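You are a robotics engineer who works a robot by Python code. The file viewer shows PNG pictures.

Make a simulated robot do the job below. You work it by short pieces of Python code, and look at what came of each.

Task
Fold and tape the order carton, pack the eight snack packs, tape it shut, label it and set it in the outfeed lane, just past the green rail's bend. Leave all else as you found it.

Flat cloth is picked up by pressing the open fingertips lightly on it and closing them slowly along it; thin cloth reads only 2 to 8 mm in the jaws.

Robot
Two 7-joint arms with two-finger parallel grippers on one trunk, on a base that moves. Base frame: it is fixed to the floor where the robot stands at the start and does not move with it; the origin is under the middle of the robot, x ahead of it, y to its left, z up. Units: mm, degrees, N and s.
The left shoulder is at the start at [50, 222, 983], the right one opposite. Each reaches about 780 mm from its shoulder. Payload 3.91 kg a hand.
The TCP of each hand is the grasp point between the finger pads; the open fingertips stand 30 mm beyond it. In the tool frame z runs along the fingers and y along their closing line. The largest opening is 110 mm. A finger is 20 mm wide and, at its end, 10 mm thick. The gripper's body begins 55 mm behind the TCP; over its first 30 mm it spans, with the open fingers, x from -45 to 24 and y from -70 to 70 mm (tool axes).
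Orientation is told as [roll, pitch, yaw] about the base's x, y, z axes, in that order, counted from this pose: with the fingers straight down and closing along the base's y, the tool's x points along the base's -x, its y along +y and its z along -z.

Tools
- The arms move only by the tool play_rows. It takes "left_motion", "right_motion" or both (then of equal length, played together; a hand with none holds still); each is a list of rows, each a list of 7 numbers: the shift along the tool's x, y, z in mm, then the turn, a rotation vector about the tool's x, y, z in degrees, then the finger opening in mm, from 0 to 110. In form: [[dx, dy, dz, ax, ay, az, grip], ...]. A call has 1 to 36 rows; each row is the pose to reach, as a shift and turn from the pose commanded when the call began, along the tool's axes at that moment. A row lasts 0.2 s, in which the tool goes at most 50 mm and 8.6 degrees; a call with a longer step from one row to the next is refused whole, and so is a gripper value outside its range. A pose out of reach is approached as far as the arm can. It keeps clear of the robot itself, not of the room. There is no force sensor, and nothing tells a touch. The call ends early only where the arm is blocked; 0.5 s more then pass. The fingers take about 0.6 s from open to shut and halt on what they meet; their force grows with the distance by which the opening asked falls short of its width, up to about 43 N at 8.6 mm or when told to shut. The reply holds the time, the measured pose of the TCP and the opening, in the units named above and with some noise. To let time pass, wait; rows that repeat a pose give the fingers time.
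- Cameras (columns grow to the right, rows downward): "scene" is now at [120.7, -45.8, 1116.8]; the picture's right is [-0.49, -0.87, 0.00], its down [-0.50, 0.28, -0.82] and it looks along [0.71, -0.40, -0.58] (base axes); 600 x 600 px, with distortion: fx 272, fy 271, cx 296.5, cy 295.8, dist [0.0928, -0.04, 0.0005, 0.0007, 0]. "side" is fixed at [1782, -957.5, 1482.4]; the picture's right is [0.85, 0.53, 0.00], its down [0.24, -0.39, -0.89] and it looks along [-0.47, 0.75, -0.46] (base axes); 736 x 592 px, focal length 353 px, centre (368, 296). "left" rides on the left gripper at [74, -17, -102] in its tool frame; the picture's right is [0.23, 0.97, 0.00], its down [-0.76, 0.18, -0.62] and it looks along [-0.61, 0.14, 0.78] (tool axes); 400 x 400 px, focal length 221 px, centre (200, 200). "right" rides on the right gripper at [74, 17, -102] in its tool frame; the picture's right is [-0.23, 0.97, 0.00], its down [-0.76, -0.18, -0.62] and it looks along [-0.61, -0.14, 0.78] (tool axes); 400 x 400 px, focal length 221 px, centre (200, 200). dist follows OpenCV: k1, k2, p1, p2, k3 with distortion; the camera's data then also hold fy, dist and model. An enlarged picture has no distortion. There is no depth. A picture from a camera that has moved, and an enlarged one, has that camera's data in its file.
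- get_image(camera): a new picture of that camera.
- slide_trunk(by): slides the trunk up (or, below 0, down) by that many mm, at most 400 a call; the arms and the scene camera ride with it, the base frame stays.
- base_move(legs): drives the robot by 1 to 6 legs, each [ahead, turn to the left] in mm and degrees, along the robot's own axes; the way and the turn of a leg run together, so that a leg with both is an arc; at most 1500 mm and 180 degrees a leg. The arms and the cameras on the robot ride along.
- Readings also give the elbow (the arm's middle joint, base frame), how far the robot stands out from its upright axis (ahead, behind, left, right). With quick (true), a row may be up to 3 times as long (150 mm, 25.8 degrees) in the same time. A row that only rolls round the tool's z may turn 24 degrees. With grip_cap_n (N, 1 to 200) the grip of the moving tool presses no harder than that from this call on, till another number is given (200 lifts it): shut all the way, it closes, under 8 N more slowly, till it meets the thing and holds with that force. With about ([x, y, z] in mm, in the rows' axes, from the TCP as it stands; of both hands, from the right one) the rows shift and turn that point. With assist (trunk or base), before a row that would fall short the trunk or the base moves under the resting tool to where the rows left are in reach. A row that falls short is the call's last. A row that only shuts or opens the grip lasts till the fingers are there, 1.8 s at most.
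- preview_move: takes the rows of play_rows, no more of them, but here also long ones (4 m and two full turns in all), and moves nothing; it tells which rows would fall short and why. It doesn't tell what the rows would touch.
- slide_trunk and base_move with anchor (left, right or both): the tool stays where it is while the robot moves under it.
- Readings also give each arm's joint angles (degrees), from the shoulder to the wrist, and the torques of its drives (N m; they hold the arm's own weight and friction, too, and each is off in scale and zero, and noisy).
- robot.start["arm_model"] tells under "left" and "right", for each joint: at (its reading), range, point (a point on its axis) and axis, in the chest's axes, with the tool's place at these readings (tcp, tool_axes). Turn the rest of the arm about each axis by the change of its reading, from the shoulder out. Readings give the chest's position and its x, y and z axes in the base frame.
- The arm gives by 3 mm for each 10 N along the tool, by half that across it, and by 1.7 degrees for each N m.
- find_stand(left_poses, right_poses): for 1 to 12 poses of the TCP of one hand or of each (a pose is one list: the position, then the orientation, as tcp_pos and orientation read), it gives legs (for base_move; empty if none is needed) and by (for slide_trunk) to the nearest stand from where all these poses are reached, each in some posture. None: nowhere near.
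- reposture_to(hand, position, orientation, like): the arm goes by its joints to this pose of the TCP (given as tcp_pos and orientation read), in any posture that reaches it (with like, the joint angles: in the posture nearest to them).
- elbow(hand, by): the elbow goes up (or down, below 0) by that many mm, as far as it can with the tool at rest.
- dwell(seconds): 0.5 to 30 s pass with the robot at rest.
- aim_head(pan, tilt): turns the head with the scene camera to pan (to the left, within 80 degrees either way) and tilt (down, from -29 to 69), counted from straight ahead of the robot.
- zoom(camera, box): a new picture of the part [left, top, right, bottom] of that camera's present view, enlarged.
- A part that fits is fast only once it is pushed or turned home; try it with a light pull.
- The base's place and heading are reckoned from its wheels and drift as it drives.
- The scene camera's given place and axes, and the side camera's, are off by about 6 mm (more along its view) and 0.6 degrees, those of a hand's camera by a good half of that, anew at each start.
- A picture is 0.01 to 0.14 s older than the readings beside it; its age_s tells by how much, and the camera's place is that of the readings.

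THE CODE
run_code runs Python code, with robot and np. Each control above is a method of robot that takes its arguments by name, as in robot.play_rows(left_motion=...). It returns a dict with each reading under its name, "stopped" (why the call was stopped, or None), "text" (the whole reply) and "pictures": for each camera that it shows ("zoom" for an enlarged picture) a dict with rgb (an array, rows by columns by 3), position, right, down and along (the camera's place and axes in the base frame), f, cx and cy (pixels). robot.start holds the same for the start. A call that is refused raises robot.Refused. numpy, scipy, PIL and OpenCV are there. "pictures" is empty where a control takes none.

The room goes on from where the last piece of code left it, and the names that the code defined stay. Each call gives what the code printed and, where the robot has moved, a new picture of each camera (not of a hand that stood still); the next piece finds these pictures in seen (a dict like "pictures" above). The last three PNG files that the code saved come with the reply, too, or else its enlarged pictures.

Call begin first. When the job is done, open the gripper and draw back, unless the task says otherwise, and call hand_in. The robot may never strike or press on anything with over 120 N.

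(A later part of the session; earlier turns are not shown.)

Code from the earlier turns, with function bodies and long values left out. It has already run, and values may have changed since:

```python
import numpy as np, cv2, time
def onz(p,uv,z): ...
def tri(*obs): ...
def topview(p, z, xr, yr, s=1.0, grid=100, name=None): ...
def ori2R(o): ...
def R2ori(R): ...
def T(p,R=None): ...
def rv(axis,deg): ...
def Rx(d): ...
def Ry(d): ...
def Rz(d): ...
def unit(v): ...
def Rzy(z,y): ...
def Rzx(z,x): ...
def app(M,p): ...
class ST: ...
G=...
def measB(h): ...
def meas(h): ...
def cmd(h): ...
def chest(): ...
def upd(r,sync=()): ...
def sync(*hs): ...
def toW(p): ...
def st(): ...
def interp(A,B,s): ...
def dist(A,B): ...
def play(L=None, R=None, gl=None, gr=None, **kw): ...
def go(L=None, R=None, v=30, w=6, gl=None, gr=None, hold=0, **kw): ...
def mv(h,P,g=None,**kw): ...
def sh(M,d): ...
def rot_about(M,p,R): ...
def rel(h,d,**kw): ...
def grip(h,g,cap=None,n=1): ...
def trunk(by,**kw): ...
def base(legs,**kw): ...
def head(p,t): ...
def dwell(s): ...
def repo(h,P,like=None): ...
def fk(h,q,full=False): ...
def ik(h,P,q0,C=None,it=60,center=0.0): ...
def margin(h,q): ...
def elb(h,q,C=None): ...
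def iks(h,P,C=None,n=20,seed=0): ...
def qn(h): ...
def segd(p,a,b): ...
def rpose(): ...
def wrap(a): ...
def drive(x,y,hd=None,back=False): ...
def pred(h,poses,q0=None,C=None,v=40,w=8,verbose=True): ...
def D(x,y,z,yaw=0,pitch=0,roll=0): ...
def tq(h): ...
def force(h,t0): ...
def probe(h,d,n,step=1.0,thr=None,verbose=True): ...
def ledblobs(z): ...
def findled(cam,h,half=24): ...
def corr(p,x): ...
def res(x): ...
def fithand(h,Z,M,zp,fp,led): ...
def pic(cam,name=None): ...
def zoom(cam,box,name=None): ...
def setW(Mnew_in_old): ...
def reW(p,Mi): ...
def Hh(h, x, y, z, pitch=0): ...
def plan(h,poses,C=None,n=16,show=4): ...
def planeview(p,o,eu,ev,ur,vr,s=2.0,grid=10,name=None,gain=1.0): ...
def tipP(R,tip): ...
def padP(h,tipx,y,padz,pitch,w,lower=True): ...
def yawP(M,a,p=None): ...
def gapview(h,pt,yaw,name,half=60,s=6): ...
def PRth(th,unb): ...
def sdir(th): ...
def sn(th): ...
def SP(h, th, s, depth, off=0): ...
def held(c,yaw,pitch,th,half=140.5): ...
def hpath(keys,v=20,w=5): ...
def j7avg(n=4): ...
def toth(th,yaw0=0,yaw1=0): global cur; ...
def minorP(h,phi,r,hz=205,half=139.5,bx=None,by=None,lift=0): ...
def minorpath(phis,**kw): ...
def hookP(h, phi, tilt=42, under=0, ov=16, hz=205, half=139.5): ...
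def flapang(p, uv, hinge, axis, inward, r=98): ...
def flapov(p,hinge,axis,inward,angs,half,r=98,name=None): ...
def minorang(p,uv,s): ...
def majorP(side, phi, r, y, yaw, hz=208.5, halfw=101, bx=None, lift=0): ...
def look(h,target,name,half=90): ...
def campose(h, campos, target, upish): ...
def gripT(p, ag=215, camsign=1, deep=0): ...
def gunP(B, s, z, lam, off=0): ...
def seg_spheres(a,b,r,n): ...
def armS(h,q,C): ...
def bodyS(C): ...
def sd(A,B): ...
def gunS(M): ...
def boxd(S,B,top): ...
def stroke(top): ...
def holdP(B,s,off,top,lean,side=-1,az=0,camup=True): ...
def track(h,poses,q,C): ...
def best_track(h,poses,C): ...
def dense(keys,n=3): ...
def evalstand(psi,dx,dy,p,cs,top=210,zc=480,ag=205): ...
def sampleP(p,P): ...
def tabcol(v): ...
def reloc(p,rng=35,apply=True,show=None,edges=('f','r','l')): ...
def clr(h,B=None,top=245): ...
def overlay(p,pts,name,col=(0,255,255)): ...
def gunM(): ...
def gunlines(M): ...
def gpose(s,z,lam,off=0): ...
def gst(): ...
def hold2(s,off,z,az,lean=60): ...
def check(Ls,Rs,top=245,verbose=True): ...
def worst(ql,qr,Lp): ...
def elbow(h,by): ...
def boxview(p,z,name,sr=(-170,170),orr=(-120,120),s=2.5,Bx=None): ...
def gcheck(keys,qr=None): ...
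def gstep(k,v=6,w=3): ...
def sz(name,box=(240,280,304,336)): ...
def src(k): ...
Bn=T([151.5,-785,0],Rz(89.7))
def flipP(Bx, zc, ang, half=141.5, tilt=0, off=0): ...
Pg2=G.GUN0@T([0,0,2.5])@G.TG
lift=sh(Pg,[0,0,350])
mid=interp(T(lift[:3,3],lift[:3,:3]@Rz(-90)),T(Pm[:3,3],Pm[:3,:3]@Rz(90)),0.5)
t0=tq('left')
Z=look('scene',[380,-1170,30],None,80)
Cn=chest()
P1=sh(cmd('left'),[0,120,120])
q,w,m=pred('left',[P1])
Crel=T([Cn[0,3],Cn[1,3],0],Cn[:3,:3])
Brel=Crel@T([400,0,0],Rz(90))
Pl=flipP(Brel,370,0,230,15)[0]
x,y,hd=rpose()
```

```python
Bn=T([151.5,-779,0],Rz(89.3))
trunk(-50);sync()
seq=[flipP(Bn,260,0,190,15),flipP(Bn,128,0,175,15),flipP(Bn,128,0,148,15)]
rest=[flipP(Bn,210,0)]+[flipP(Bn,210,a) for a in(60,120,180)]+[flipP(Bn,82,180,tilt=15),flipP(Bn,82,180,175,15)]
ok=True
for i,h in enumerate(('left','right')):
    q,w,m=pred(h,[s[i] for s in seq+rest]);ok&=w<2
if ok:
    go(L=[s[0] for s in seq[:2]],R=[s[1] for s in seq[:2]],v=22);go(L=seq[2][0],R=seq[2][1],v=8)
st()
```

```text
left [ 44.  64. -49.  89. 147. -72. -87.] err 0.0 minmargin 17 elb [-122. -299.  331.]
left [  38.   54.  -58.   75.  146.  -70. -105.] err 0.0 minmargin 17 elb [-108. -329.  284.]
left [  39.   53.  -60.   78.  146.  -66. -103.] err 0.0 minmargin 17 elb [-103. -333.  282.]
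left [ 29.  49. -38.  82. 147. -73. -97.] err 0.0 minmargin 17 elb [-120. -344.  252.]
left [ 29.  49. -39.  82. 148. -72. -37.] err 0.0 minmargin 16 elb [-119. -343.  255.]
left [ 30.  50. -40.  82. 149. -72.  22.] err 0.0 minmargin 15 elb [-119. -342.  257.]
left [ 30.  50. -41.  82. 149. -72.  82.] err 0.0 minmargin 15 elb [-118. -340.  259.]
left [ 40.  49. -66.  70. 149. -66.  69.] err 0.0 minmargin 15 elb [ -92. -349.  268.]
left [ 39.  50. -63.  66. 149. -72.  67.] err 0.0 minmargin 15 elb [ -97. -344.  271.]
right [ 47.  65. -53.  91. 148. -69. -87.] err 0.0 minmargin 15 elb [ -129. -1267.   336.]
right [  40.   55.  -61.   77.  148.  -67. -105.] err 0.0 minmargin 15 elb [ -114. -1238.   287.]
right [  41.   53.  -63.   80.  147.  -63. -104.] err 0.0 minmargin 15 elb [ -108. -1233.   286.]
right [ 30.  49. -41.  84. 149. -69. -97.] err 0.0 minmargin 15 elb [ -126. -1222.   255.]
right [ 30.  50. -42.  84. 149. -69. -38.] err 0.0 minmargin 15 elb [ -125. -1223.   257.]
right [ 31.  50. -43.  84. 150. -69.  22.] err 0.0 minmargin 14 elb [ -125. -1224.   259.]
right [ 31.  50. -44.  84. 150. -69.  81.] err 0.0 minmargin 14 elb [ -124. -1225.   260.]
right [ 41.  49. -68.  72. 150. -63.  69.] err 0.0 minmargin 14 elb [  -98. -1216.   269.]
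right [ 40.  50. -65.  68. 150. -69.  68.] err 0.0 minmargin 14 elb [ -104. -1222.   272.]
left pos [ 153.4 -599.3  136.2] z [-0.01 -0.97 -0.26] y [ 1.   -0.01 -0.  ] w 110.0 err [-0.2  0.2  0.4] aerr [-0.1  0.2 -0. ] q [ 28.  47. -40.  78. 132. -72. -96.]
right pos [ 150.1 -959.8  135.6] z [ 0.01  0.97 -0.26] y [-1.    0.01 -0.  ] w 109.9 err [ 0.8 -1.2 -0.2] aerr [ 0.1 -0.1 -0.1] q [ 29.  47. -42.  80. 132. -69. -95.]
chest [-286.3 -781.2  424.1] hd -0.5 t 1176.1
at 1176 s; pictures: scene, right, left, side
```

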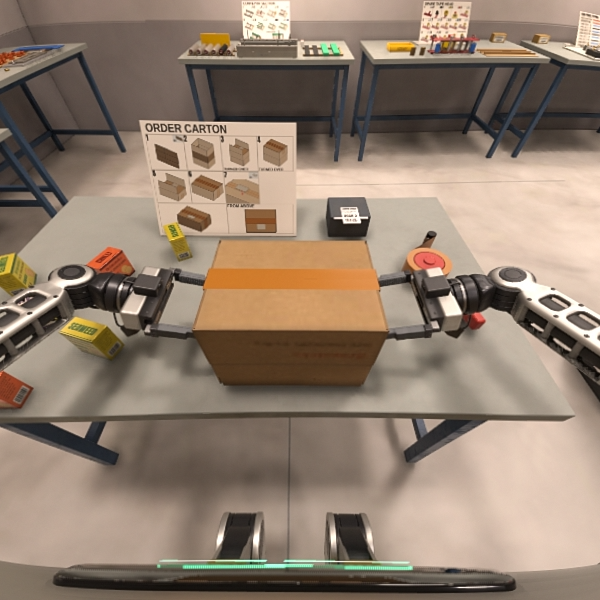

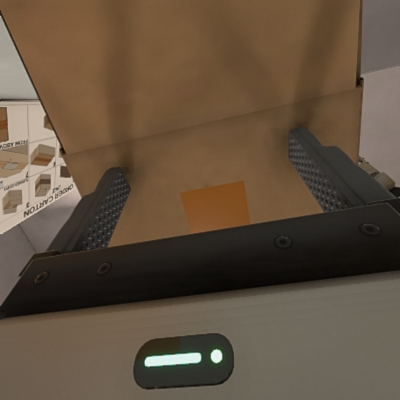

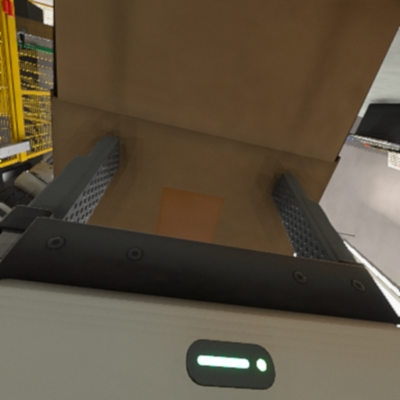

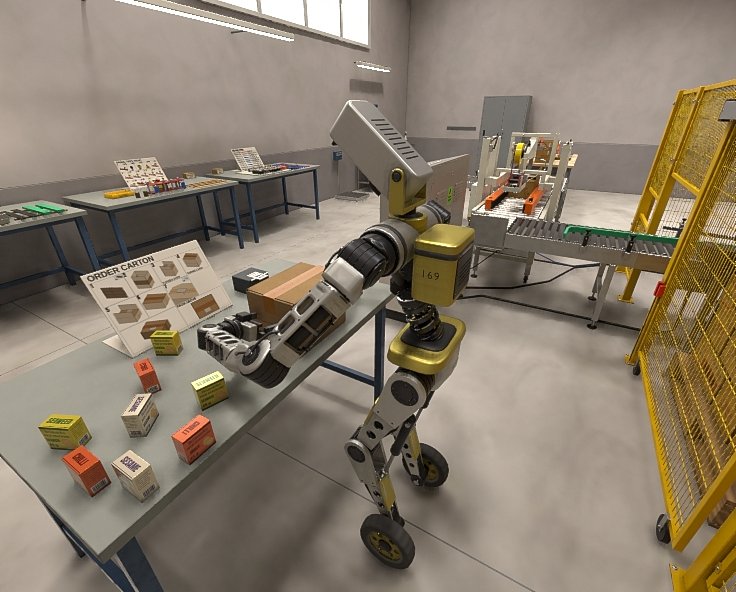

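```python
tl,tr=tq('left'),tq('right')
for hf in np.arange(146,134,-1.5):
    L,R=flipP(Bn,128,0,hf,15);play([L],[R]);Fl,Fr=force('left',tl),force('right',tr)
    gap=np.linalg.norm(meas('left')[:3,3]-meas('right')[:3,3]);print(hf,Fl.round(1),Fr.round(1),'gap %.1f cmd %.1f'%(gap,np.linalg.norm(L[:3,3]-R[:3,3])))
    if (Fr[1]-Fl[1])/2>11: break
G.hf=hf
```

```text
146.0 [-0.8  0.6  0.3] [0.1 0.5 1.2] gap 356.3 cmd 355.1
144.5 [ 0.2  0.7 -0. ] [0.5 0.4 1.1] gap 352.7 cmd 352.1
143.0 [1.1 0.4 0.2] [0.5 1.6 0.5] gap 349.3 cmd 349.1
141.5 [ 1.3 -1.3 -0.4] [1.3 5.8 0.2] gap 349.2 cmd 346.1
140.0 [ 1.9 -6.2 -0.3] [ 2.4  8.4 -0.1] gap 349.1 cmd 343.1
138.5 [ 1.9 -8.6 -1. ] [ 2.7 10.  -0.4] gap 349.0 cmd 340.1
137.0 [  1.6 -12.3  -1.3] [ 0.8 13.4 -0.1] gap 348.8 cmd 337.1
at 1179 s; pictures: scene, right, left, side
```

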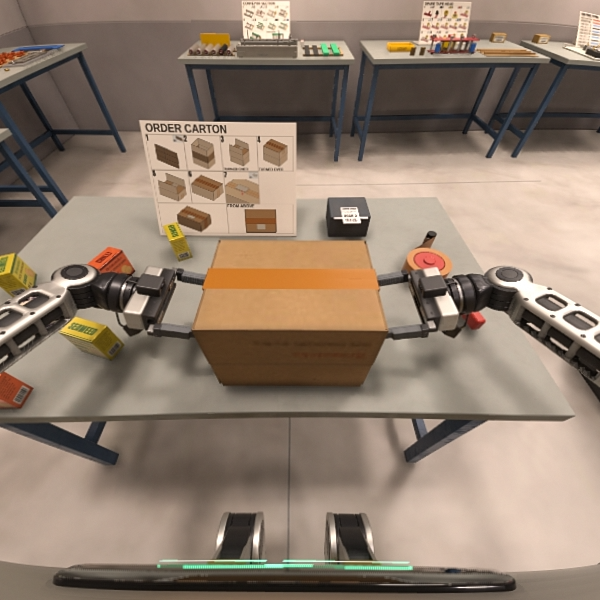

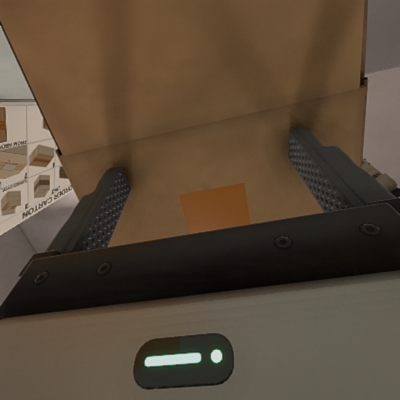

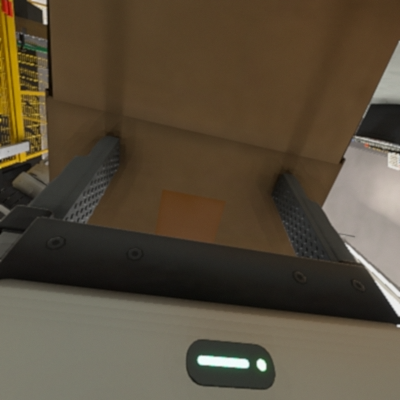

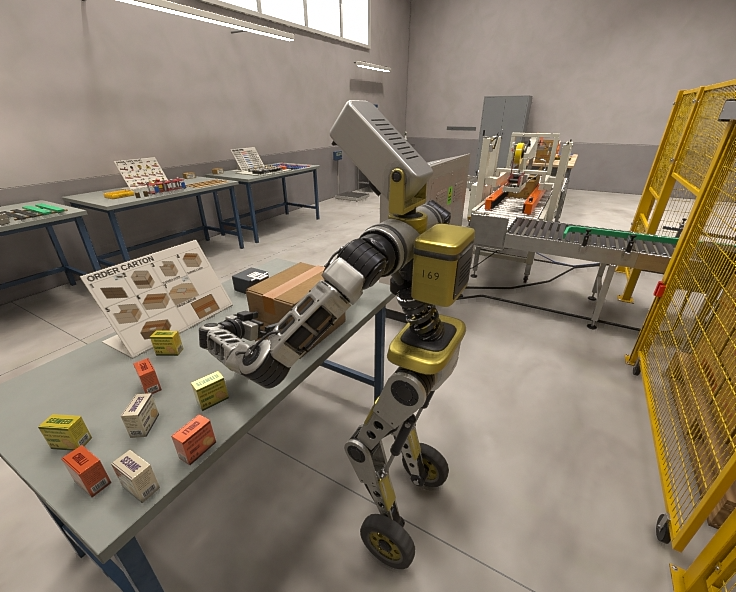

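```python
def fpath(keys,v=10,w=6,Bf=None):
    # keys: (z,ang,half,tilt,dx,dy)
    Ls=[];Rs=[];Bf=Bn if Bf is None else Bf
    for a,b in zip(keys[:-1],keys[1:]):
        a=np.array(a,float);b=np.array(b,float);d=b-a
        n=int(max(1,np.ceil(np.linalg.norm(d[[0,2,4,5]])/v),np.ceil(max(abs(d[1]),abs(d[3])*2)/w)))
        for i in range(n):
            x=a+d*(i+1)/n;L,R=flipP(sh(Bf,[x[4],x[5],0]),x[0],x[1],x[2],x[3]);Ls.append(L);Rs.append(R)
    return Ls,Rs
hf=136.5
L,R=fpath([(128,0,137,15,0,0),(150,0,hf,15,0,0),(205,0,hf,0,0,0)]);play(L,R);pic('scene','a.png')
print(np.linalg.norm(meas('left')[:3,3]-meas('right')[:3,3]),np.linalg.norm(L[-1][:3,3]-R[-1][:3,3]))
L,R=fpath([(205,0,hf,0,0,0),(205,90,hf,0,0,0)]);play(L,R);st()
```

```text
346.93326447603715 333.0
left pos [ 155.6 -605.4  204.5] z [-0.01 -1.    0.  ] y [-0. -0. -1.] w 110.0 err [ 2.1  7.1 -0.5] aerr [-0.2  0.2  0.3] q [ 28.  48. -37.  81. 146. -74.  -6.]
right pos [ 149.6 -952.4  204.2] z [ 0.02  1.   -0.  ] y [0. 0. 1.] w 109.9 err [ 0.1 -6.9 -0.8] aerr [-0.2  0.1 -0.3] q [ 28.  47. -37.  83. 145. -71.  -6.]
chest [-286.2 -781.1  424.6] hd -0.5 t 1185.1
at 1185 s; pictures: scene, right, left, side, a.png
```

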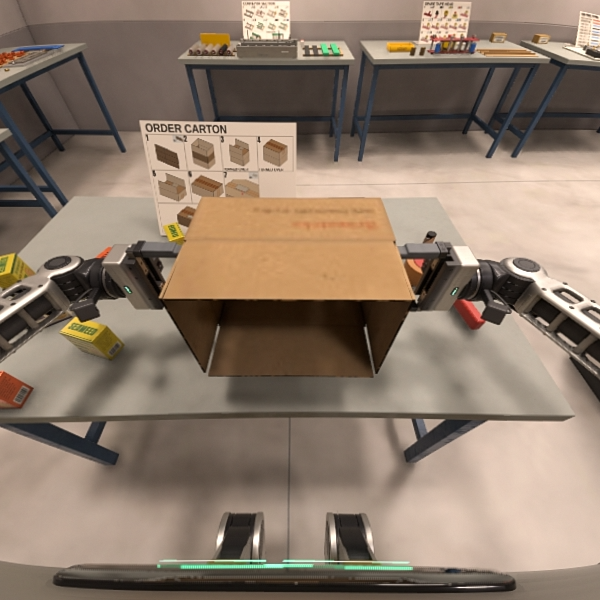

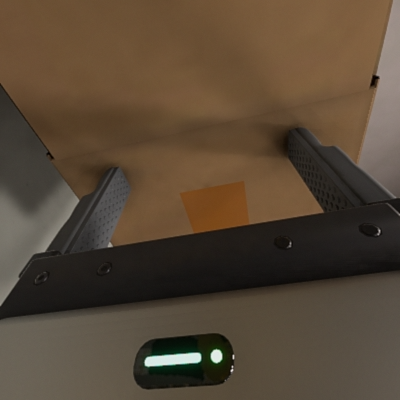

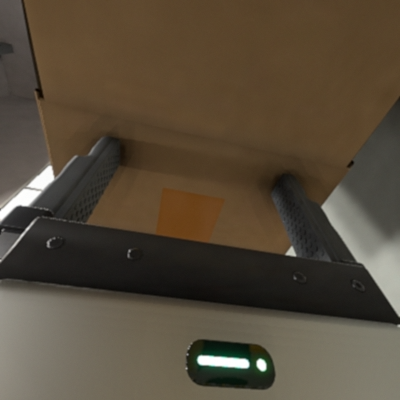

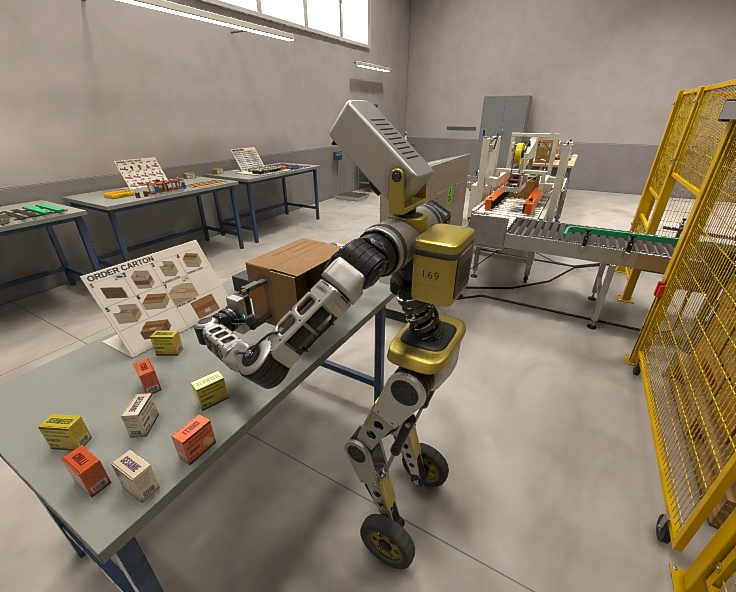

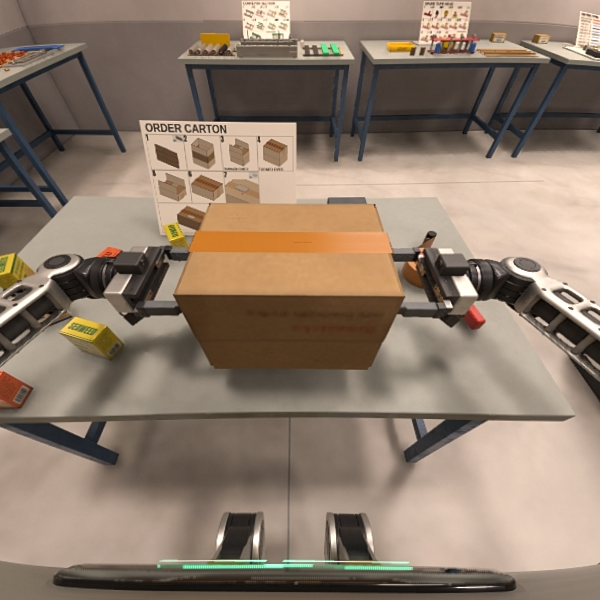

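```python
L,R=fpath([(205,90,hf,0,0,0),(205,180,hf,0,0,0),(170,180,hf,20,0,60),(100,180,hf,20,0,75)])
q,w,m=pred('left',L[::4]+L[-1:],verbose=False);print(w,m,q.round(0))
S=armS('left',q,chest());print('clear of pack',boxd(S,T([145,-365,0],Rz(0))@T([0,0,0]),70) if 0 else np.min(np.linalg.norm(S[:,:3]-[145,-365,40],axis=1)-S[:,3]).round(0))
play(L[:-4],R[:-4]);pic('scene','a.png');play(L[-4:],R[-4:]);st()
```

```text
0.012103604676316977 16.767144986805988 [ 41.  56. -63.  69. 146. -73.  71.]
clear of pack 77.0
left pos [ 155.  -529.3  110.9] z [-0.01 -0.94 -0.35] y [-1.    0.01  0.  ] w 110.0 err [1.4 6.6 0.6] aerr [0.4 0.2 0.2] q [ 31.  51. -41.  68. 132. -80.  78.]
right pos [ 150.  -878.8  109. ] z [ 0.01  0.94 -0.35] y [ 1.   -0.01 -0.  ] w 109.9 err [ 0.6 -6.7 -1.3] aerr [-0.6  0.1  0.2] q [ 34.  41. -52.  84. 123. -57.  92.]
chest [-286.1 -781.1  423.9] hd -0.5 t 1191.8
at 1192 s; pictures: scene, right, left, side, a.png
```

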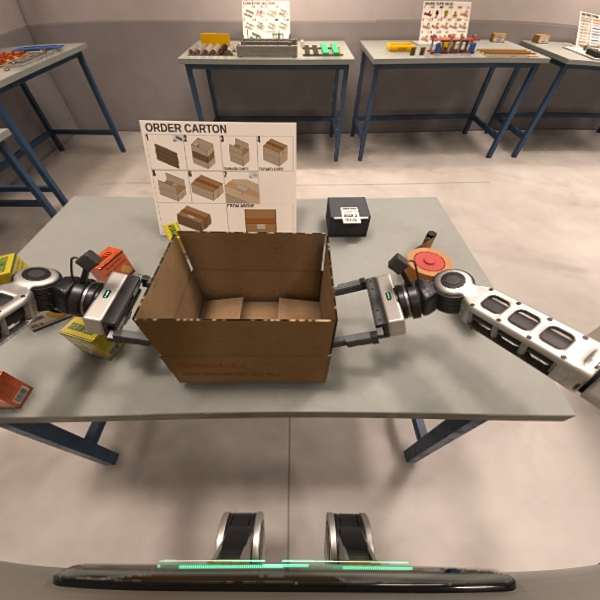

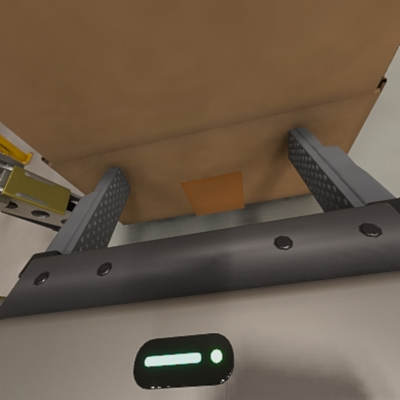

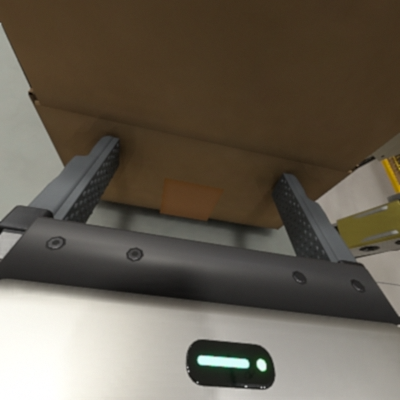

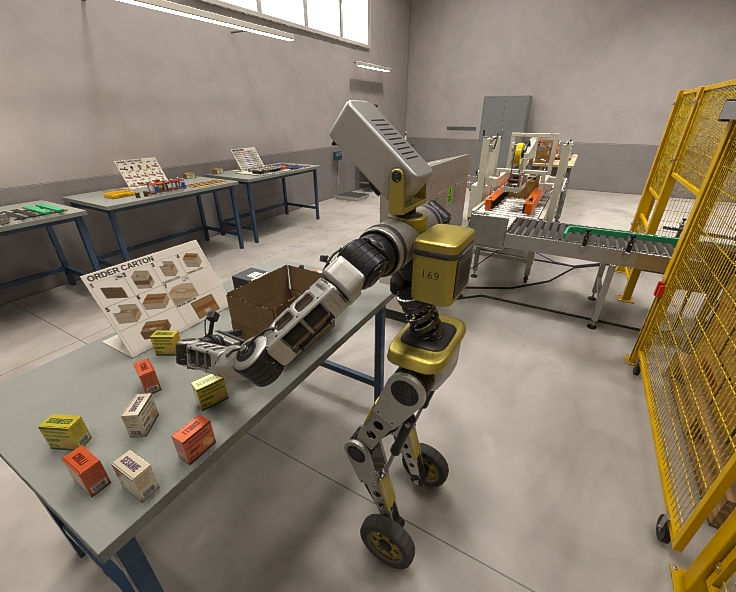

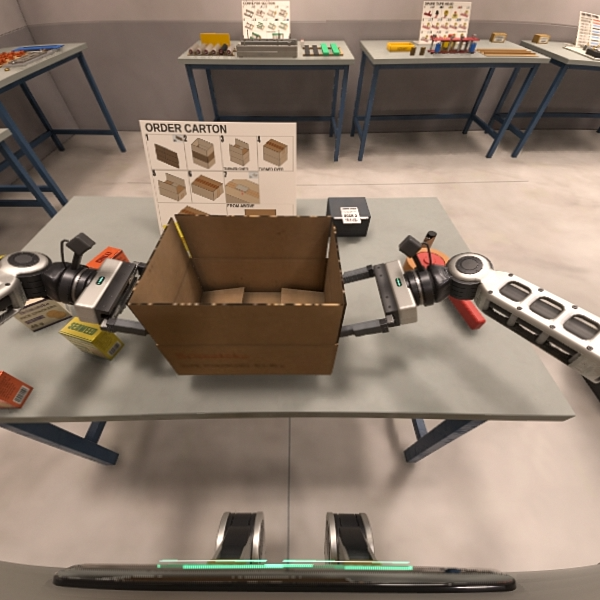

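```python
L,R=fpath([(100,180,hf,20,0,75),(86,180,hf,20,0,75)],v=5);play(L,R)
tl,tr=tq('left'),tq('right')
for z in np.arange(84,72,-1.5):
    L,R=flipP(sh(Bn,[0,75,0]),z,180,hf,20);play([L],[R]);Fl,Fr=force('left',tl),force('right',tr)
    print(z,Fl.round(1),Fr.round(1),(meas('left')[2,3]-L[2,3]).round(1),(meas('right')[2,3]-R[2,3]).round(1))
    if Fl[2]+Fr[2]<-4: break
L,R=fpath([(z,180,hf,20,0,75),(z+1,180,146,20,0,75)],v=3);play(L,R)
L,R=fpath([(z+1,180,146,20,0,75),(z+10,180,165,20,0,75),(300,180,190,20,0,75)],v=20);play(L,R)
Bn=sh(Bn,[0,75,0])
head(15,52);look('scene',app(Bn,[0,0,80]),'a.png',110);st()
```

```text
84.0 [-1.   0.1  0.2] [ 2.2  1.2 -0.5] -0.1 -1.3
82.5 [ 1.3 -1.4 -0.7] [ 2.8  1.2 -2.5] 0.2 0.2
81.0 [ 3.3 -1.1 -5. ] [ 2.5  1.2 -4.6] 1.3 1.4
left pos [ 154.8 -480.7  310.6] z [-0.02 -0.94 -0.34] y [-1.    0.02  0.  ] w 110.0 err [0.6 1.7 0.3] aerr [-0.1  0.2 -0.2] q [ 43.  65. -34.  81. 140. -89. 100.]
right pos [ 150.2 -926.1  311.5] z [ 0.01  0.94 -0.35] y [ 1.   -0.01 -0.  ] w 109.9 err [ 1.4 -0.5  1.2] aerr [-0.2  0.1  0.2] q [ 48.  56. -44. 101. 130. -64. 116.]
chest [-286.3 -781.2  424.6] hd -0.5 t 1200.4
at 1200 s; pictures: scene, right, left, side, a.png
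```

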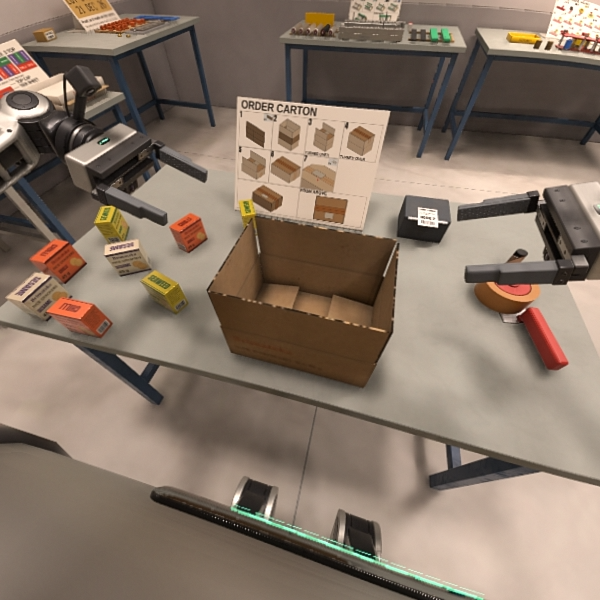

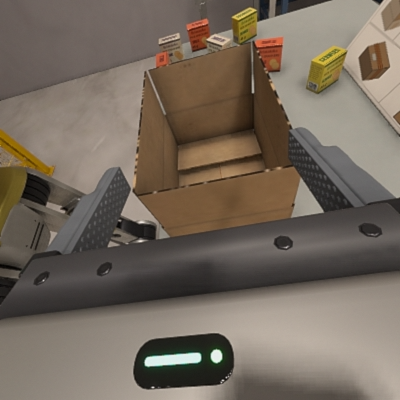

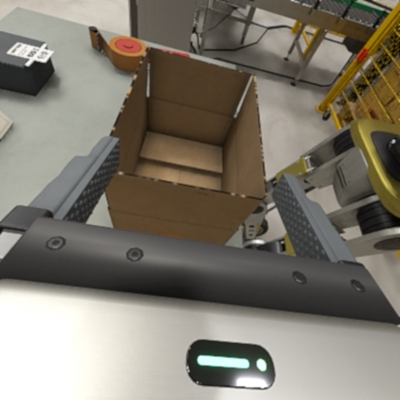

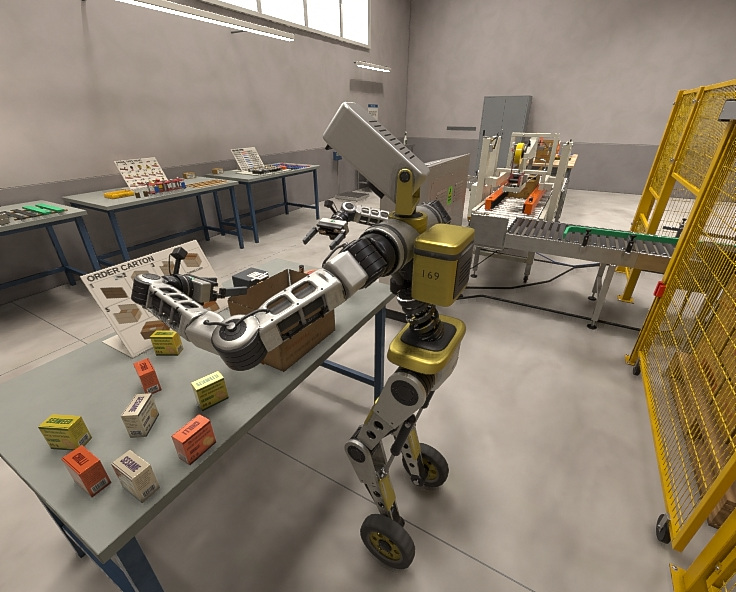

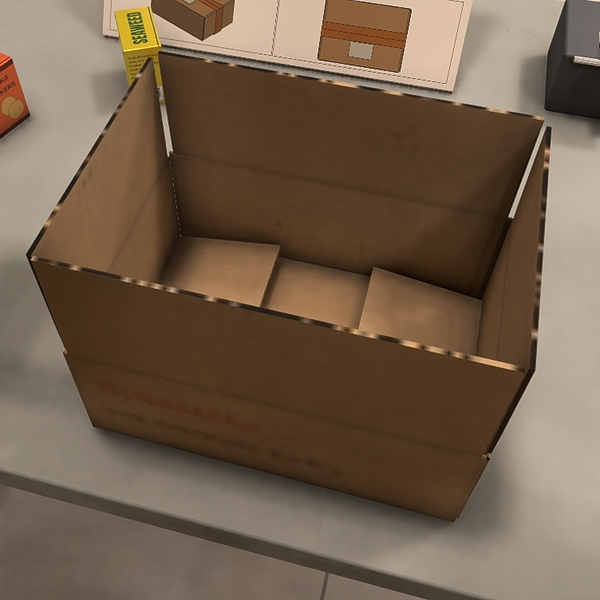

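```python
def boxlines(M,lo,hi):
    import itertools
    out=[]
    for ax in range(3):
        o=[i for i in range(3) if i!=ax]
        for u,v in itertools.product((0,1),(0,1)):
            a=np.zeros(3);b=np.zeros(3);a[ax]=lo[ax];b[ax]=hi[ax]
            for k,w_ in zip(o,(u,v)): a[k]=b[k]=(lo,hi)[w_][k]
            out.append(app(M,np.array([a,b])))
    return out
head(35,35)
M=meas('left');Z=look('scene',app(M,[10,0,-80]),None,95)
overlay(Z,boxlines(M,[-45,-60,-115],[24,60,-55])+boxlines(M,[55,-40,-125],[95,5,-90]),'a.png')
head(-35,35)
M=meas('right');Z=look('scene',app(M,[10,0,-80]),None,110)
overlay(Z,boxlines(M,[-45,-60,-115],[24,60,-55])+boxlines(M,[55,-5,-125],[95,40,-90]),'b.png')
M=meas('left');Z=look('right',app(M,[10,0,-80]),None,50)
```

```text
at 1203 s; pictures: scene, side, a.png, b.png
```

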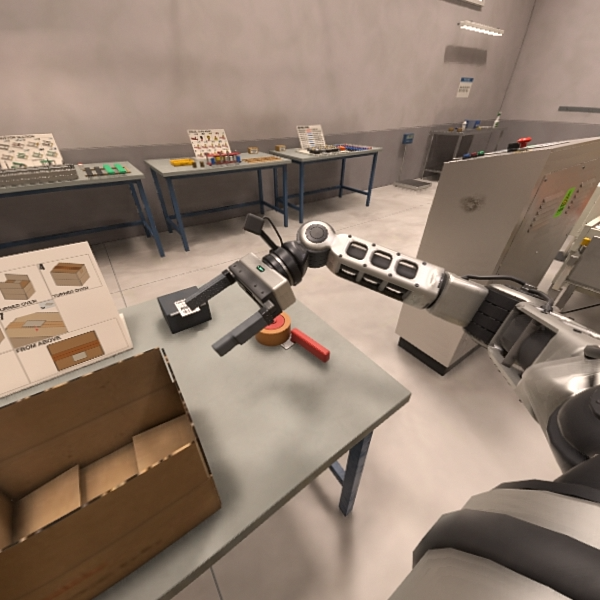

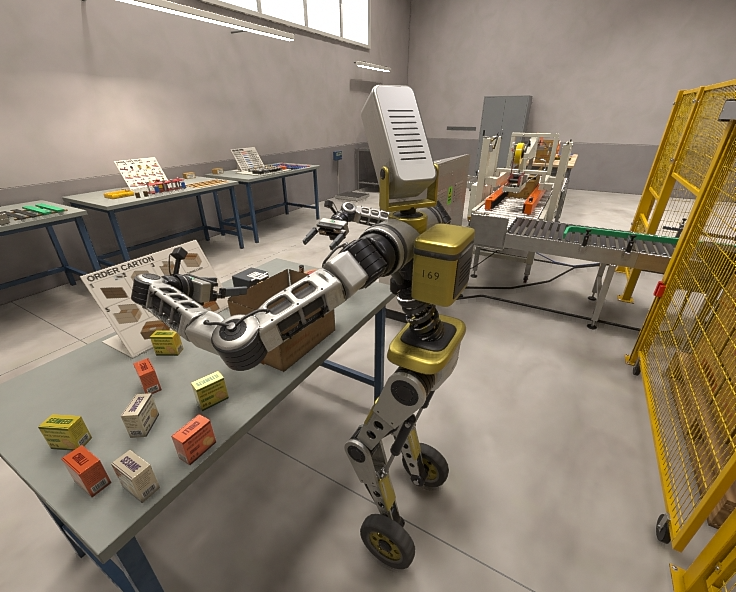

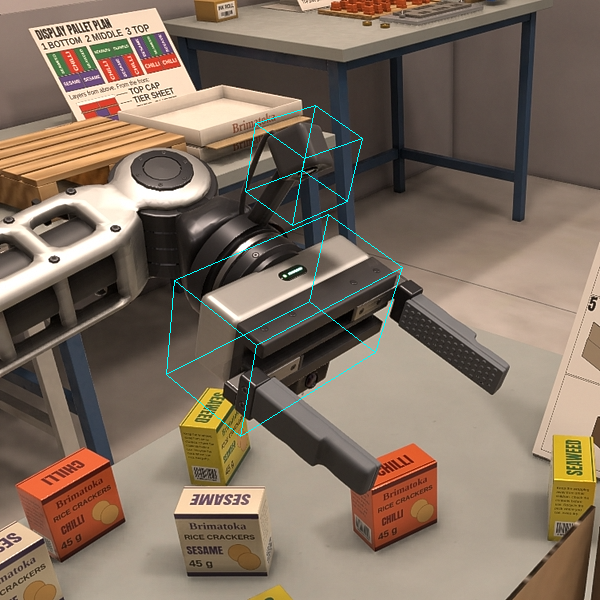

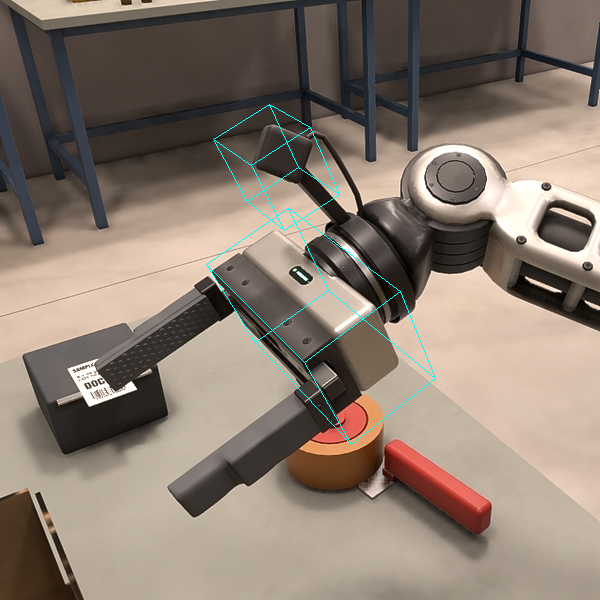

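```python
sync()
go(L=sh(cmd('left'),[0,20,60]),R=sh(cmd('right'),[0,-20,60]))
trunk(40);sync()
repo('left',D(120,-500,330,0),like=[92,56,-79,113,97,-102,59])
repo('right',D(120,-1060,330,0),like=[92,56,-79,113,97,-102,59])
head(55,35);p=pic('scene');topview(p,0,(-400,1100),(-600,1000),0.55,grid=100,name='a.png');st()
```

```text
left pos [ 120.5 -499.7  330.3] z [ 0.  0. -1.] y [0. 1. 0.] w 110.0 err [0.3 0.2 0.9] aerr [ 0.   0.  -0.1] q [  86.   64.  -76.  111.   92. -101.   48.]
right pos [  120.8 -1059.5   329.1] z [ 0.  0. -1.] y [-0.  1.  0.] w 109.9 err [-0.1  0.   0.1] aerr [ 0.1  0.1 -0.1] q [ 90.  62. -81. 110.  94. -98.  48.]
chest [-287.8 -781.4  472.6] hd -0.5 t 1211.8
at 1212 s; pictures: scene, right, left, side, a.png
```

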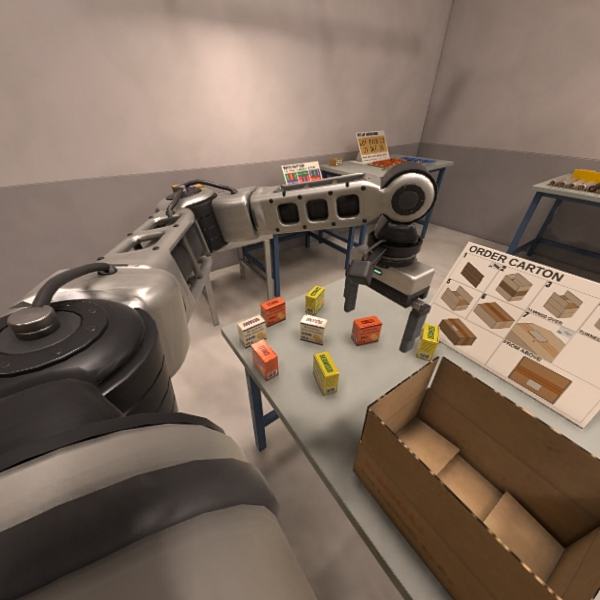

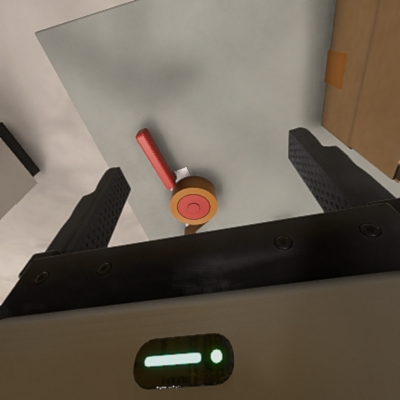

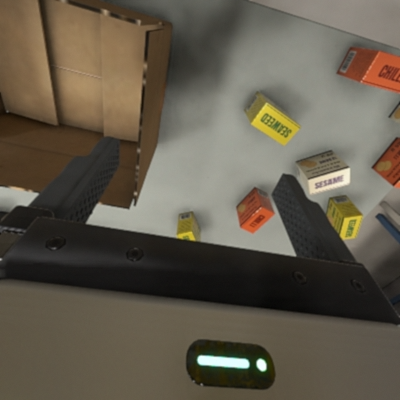

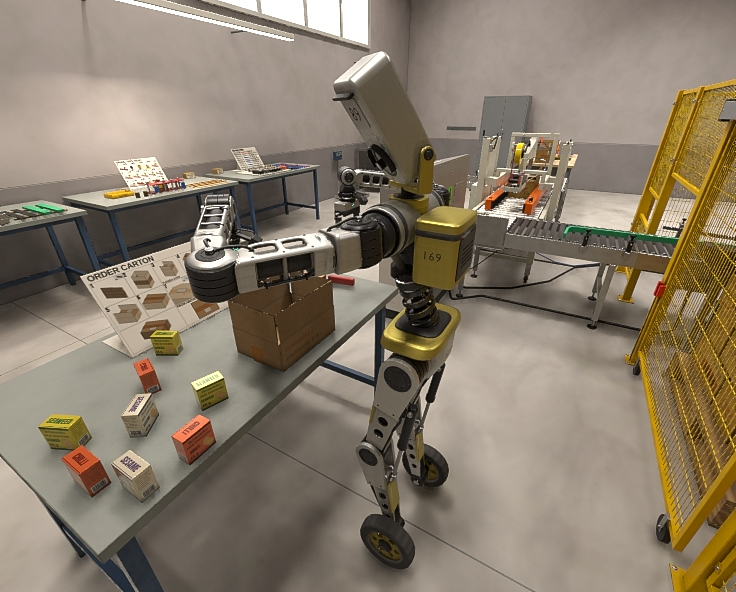

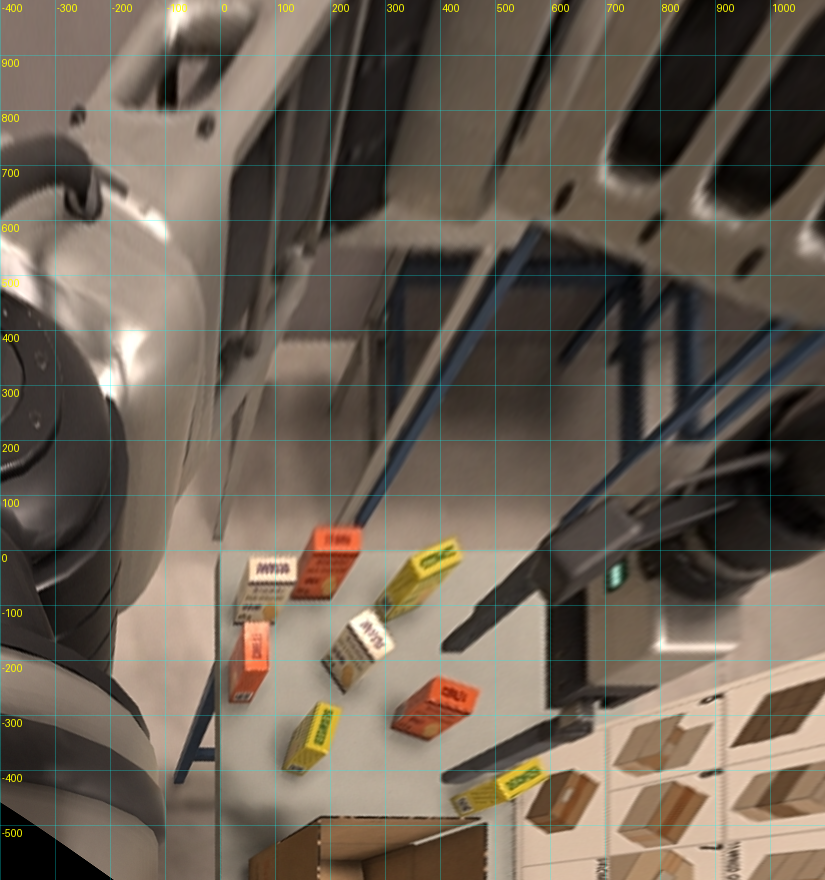

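```python
print(onz(p,(215,325),-760),onz(p,(277,297),-760))
base([[-150,0]]);drive(-440,-280,0)
x,y,hd=rpose();base([[-232-x,0]]);head(0,55)
sync();go(L=D(100,120,330,0),R=D(100,-690,340,0))
reloc(pic('scene'));reloc(pic('scene'));print(rpose());st();sync()
p=pic('scene');Z=zoom('scene',[130,170,450,490]);topview(Z,70,(-20,540),(-520,0),1.8,grid=20,name='a.png');
```

```text
[ 215.61  933.92 -760.  ] [ 793.91  978.   -760.  ]
robot [-431.1 -285.1   -1.5] [458.0, 293.0, 547.0, 541.0]
reloc [-8.69  2.32  0.15] inl 52 / 52 y-edge 8 rms 0.71
reloc [0.24 0.   0.02] inl 42 / 42 y-edge 0 rms 0.37
(np.float64(-247.29446723617866), np.float64(-289.98973465514143), np.float64(-1.1589525064551458))
left pos [ 89.6 125.5 330.3] z [ 0. -0. -1.] y [ 0.  1. -0.] w 110.0 err [0.7 2.9 0.3] aerr [-0.1 -0.1 -0.3] q [ 82.  92. -72. 117.  95. -98.  26.]
right pos [  91.3 -685.7  337.9] z [ 0.    0.01 -1.  ] y [0.   1.   0.01] w 109.9 err [-0.   1.7 -2.1] aerr [ 0.4 -0.1 -0.2] q [  89.   87.  -77.  116.   95. -100.   29.]
chest [-243.  -287.6  472.9] hd -1.1 t 1229.3
at 1229 s; pictures: scene, right, left, side, a.png
```

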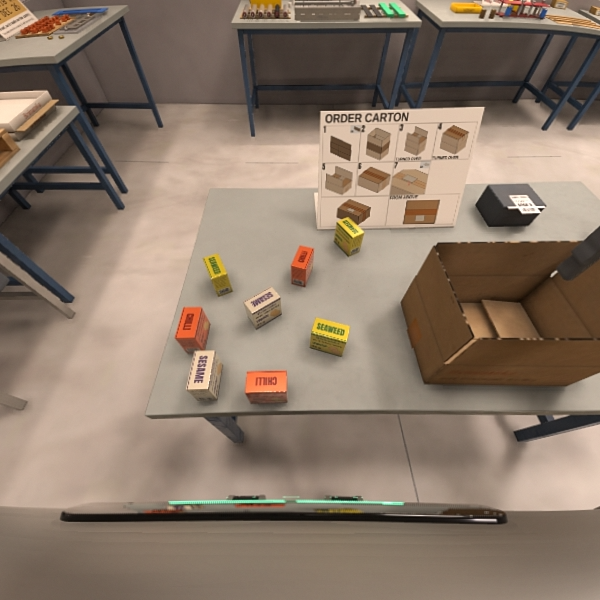

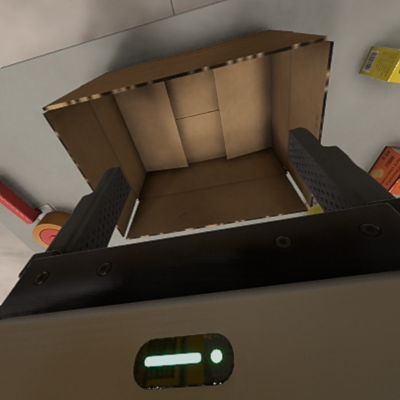

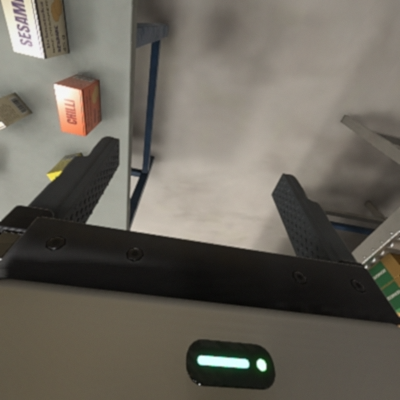

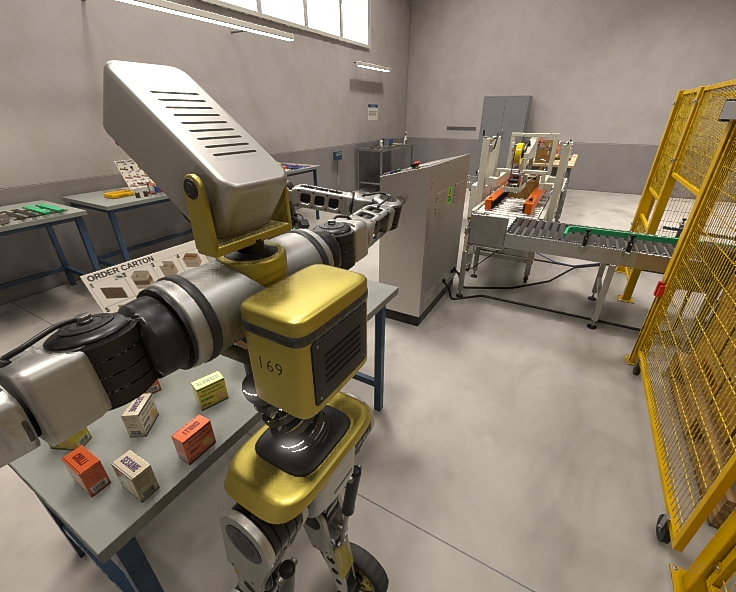

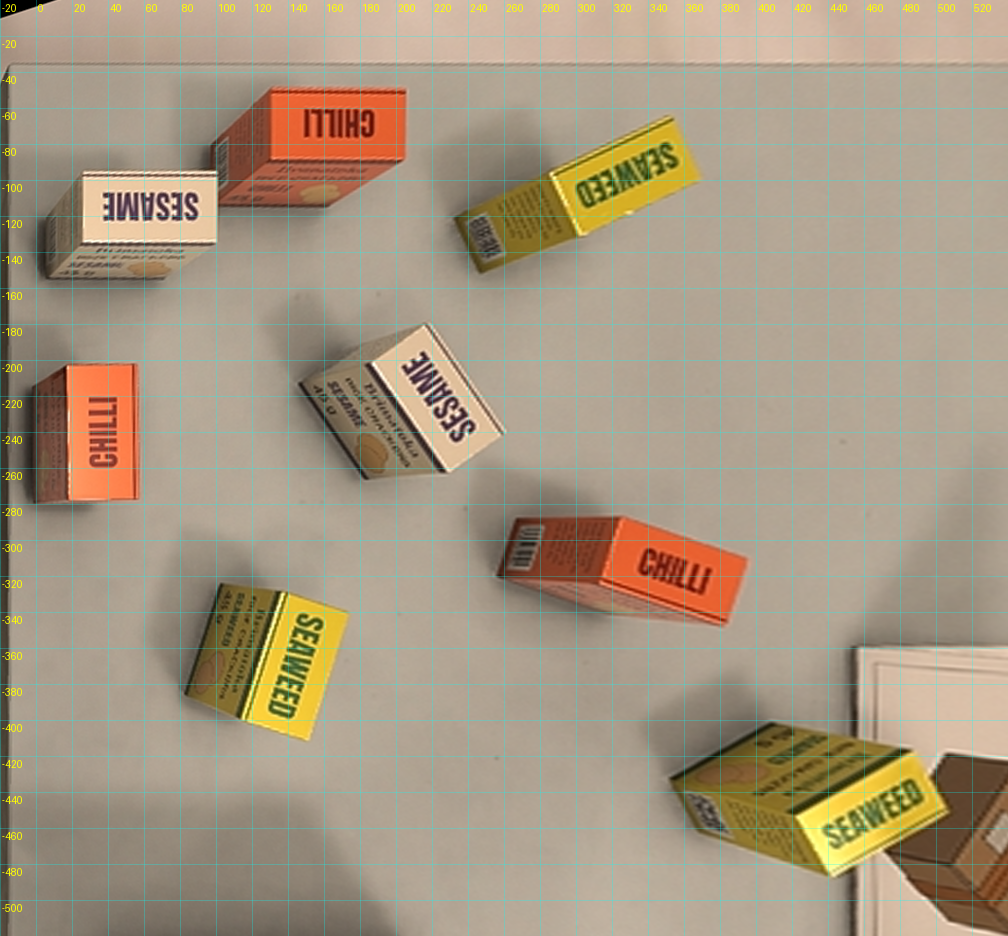

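```python
PK=dict(A=(36.8,-240,90.2),B=(62.8,-115,0.3),C=(167.8,-69.2,0),D=(327.7,-98.2,25),E=(222.5,-221.3,-54),F=(354.4,-317.2,-18.2),G=(143.6,-369.9,72.3),H=(464.6,-451.3,29))
p=pic('right');boxview(p,205,'a.png',Bx=Bn);boxview(p,6,'b.png',Bx=Bn)
head(-35,50);p=pic('scene');boxview(p,205,'c.png',Bx=Bn);print(Bn)
```

```text
[[   0.01   -1.      0.    151.5 ]
 [   1.      0.01    0.   -704.  ]
 [   0.      0.      1.      0.  ]
 [   0.      0.      0.      1.  ]]
at 1231 s; pictures: scene, side, a.png, b.png, c.png
```

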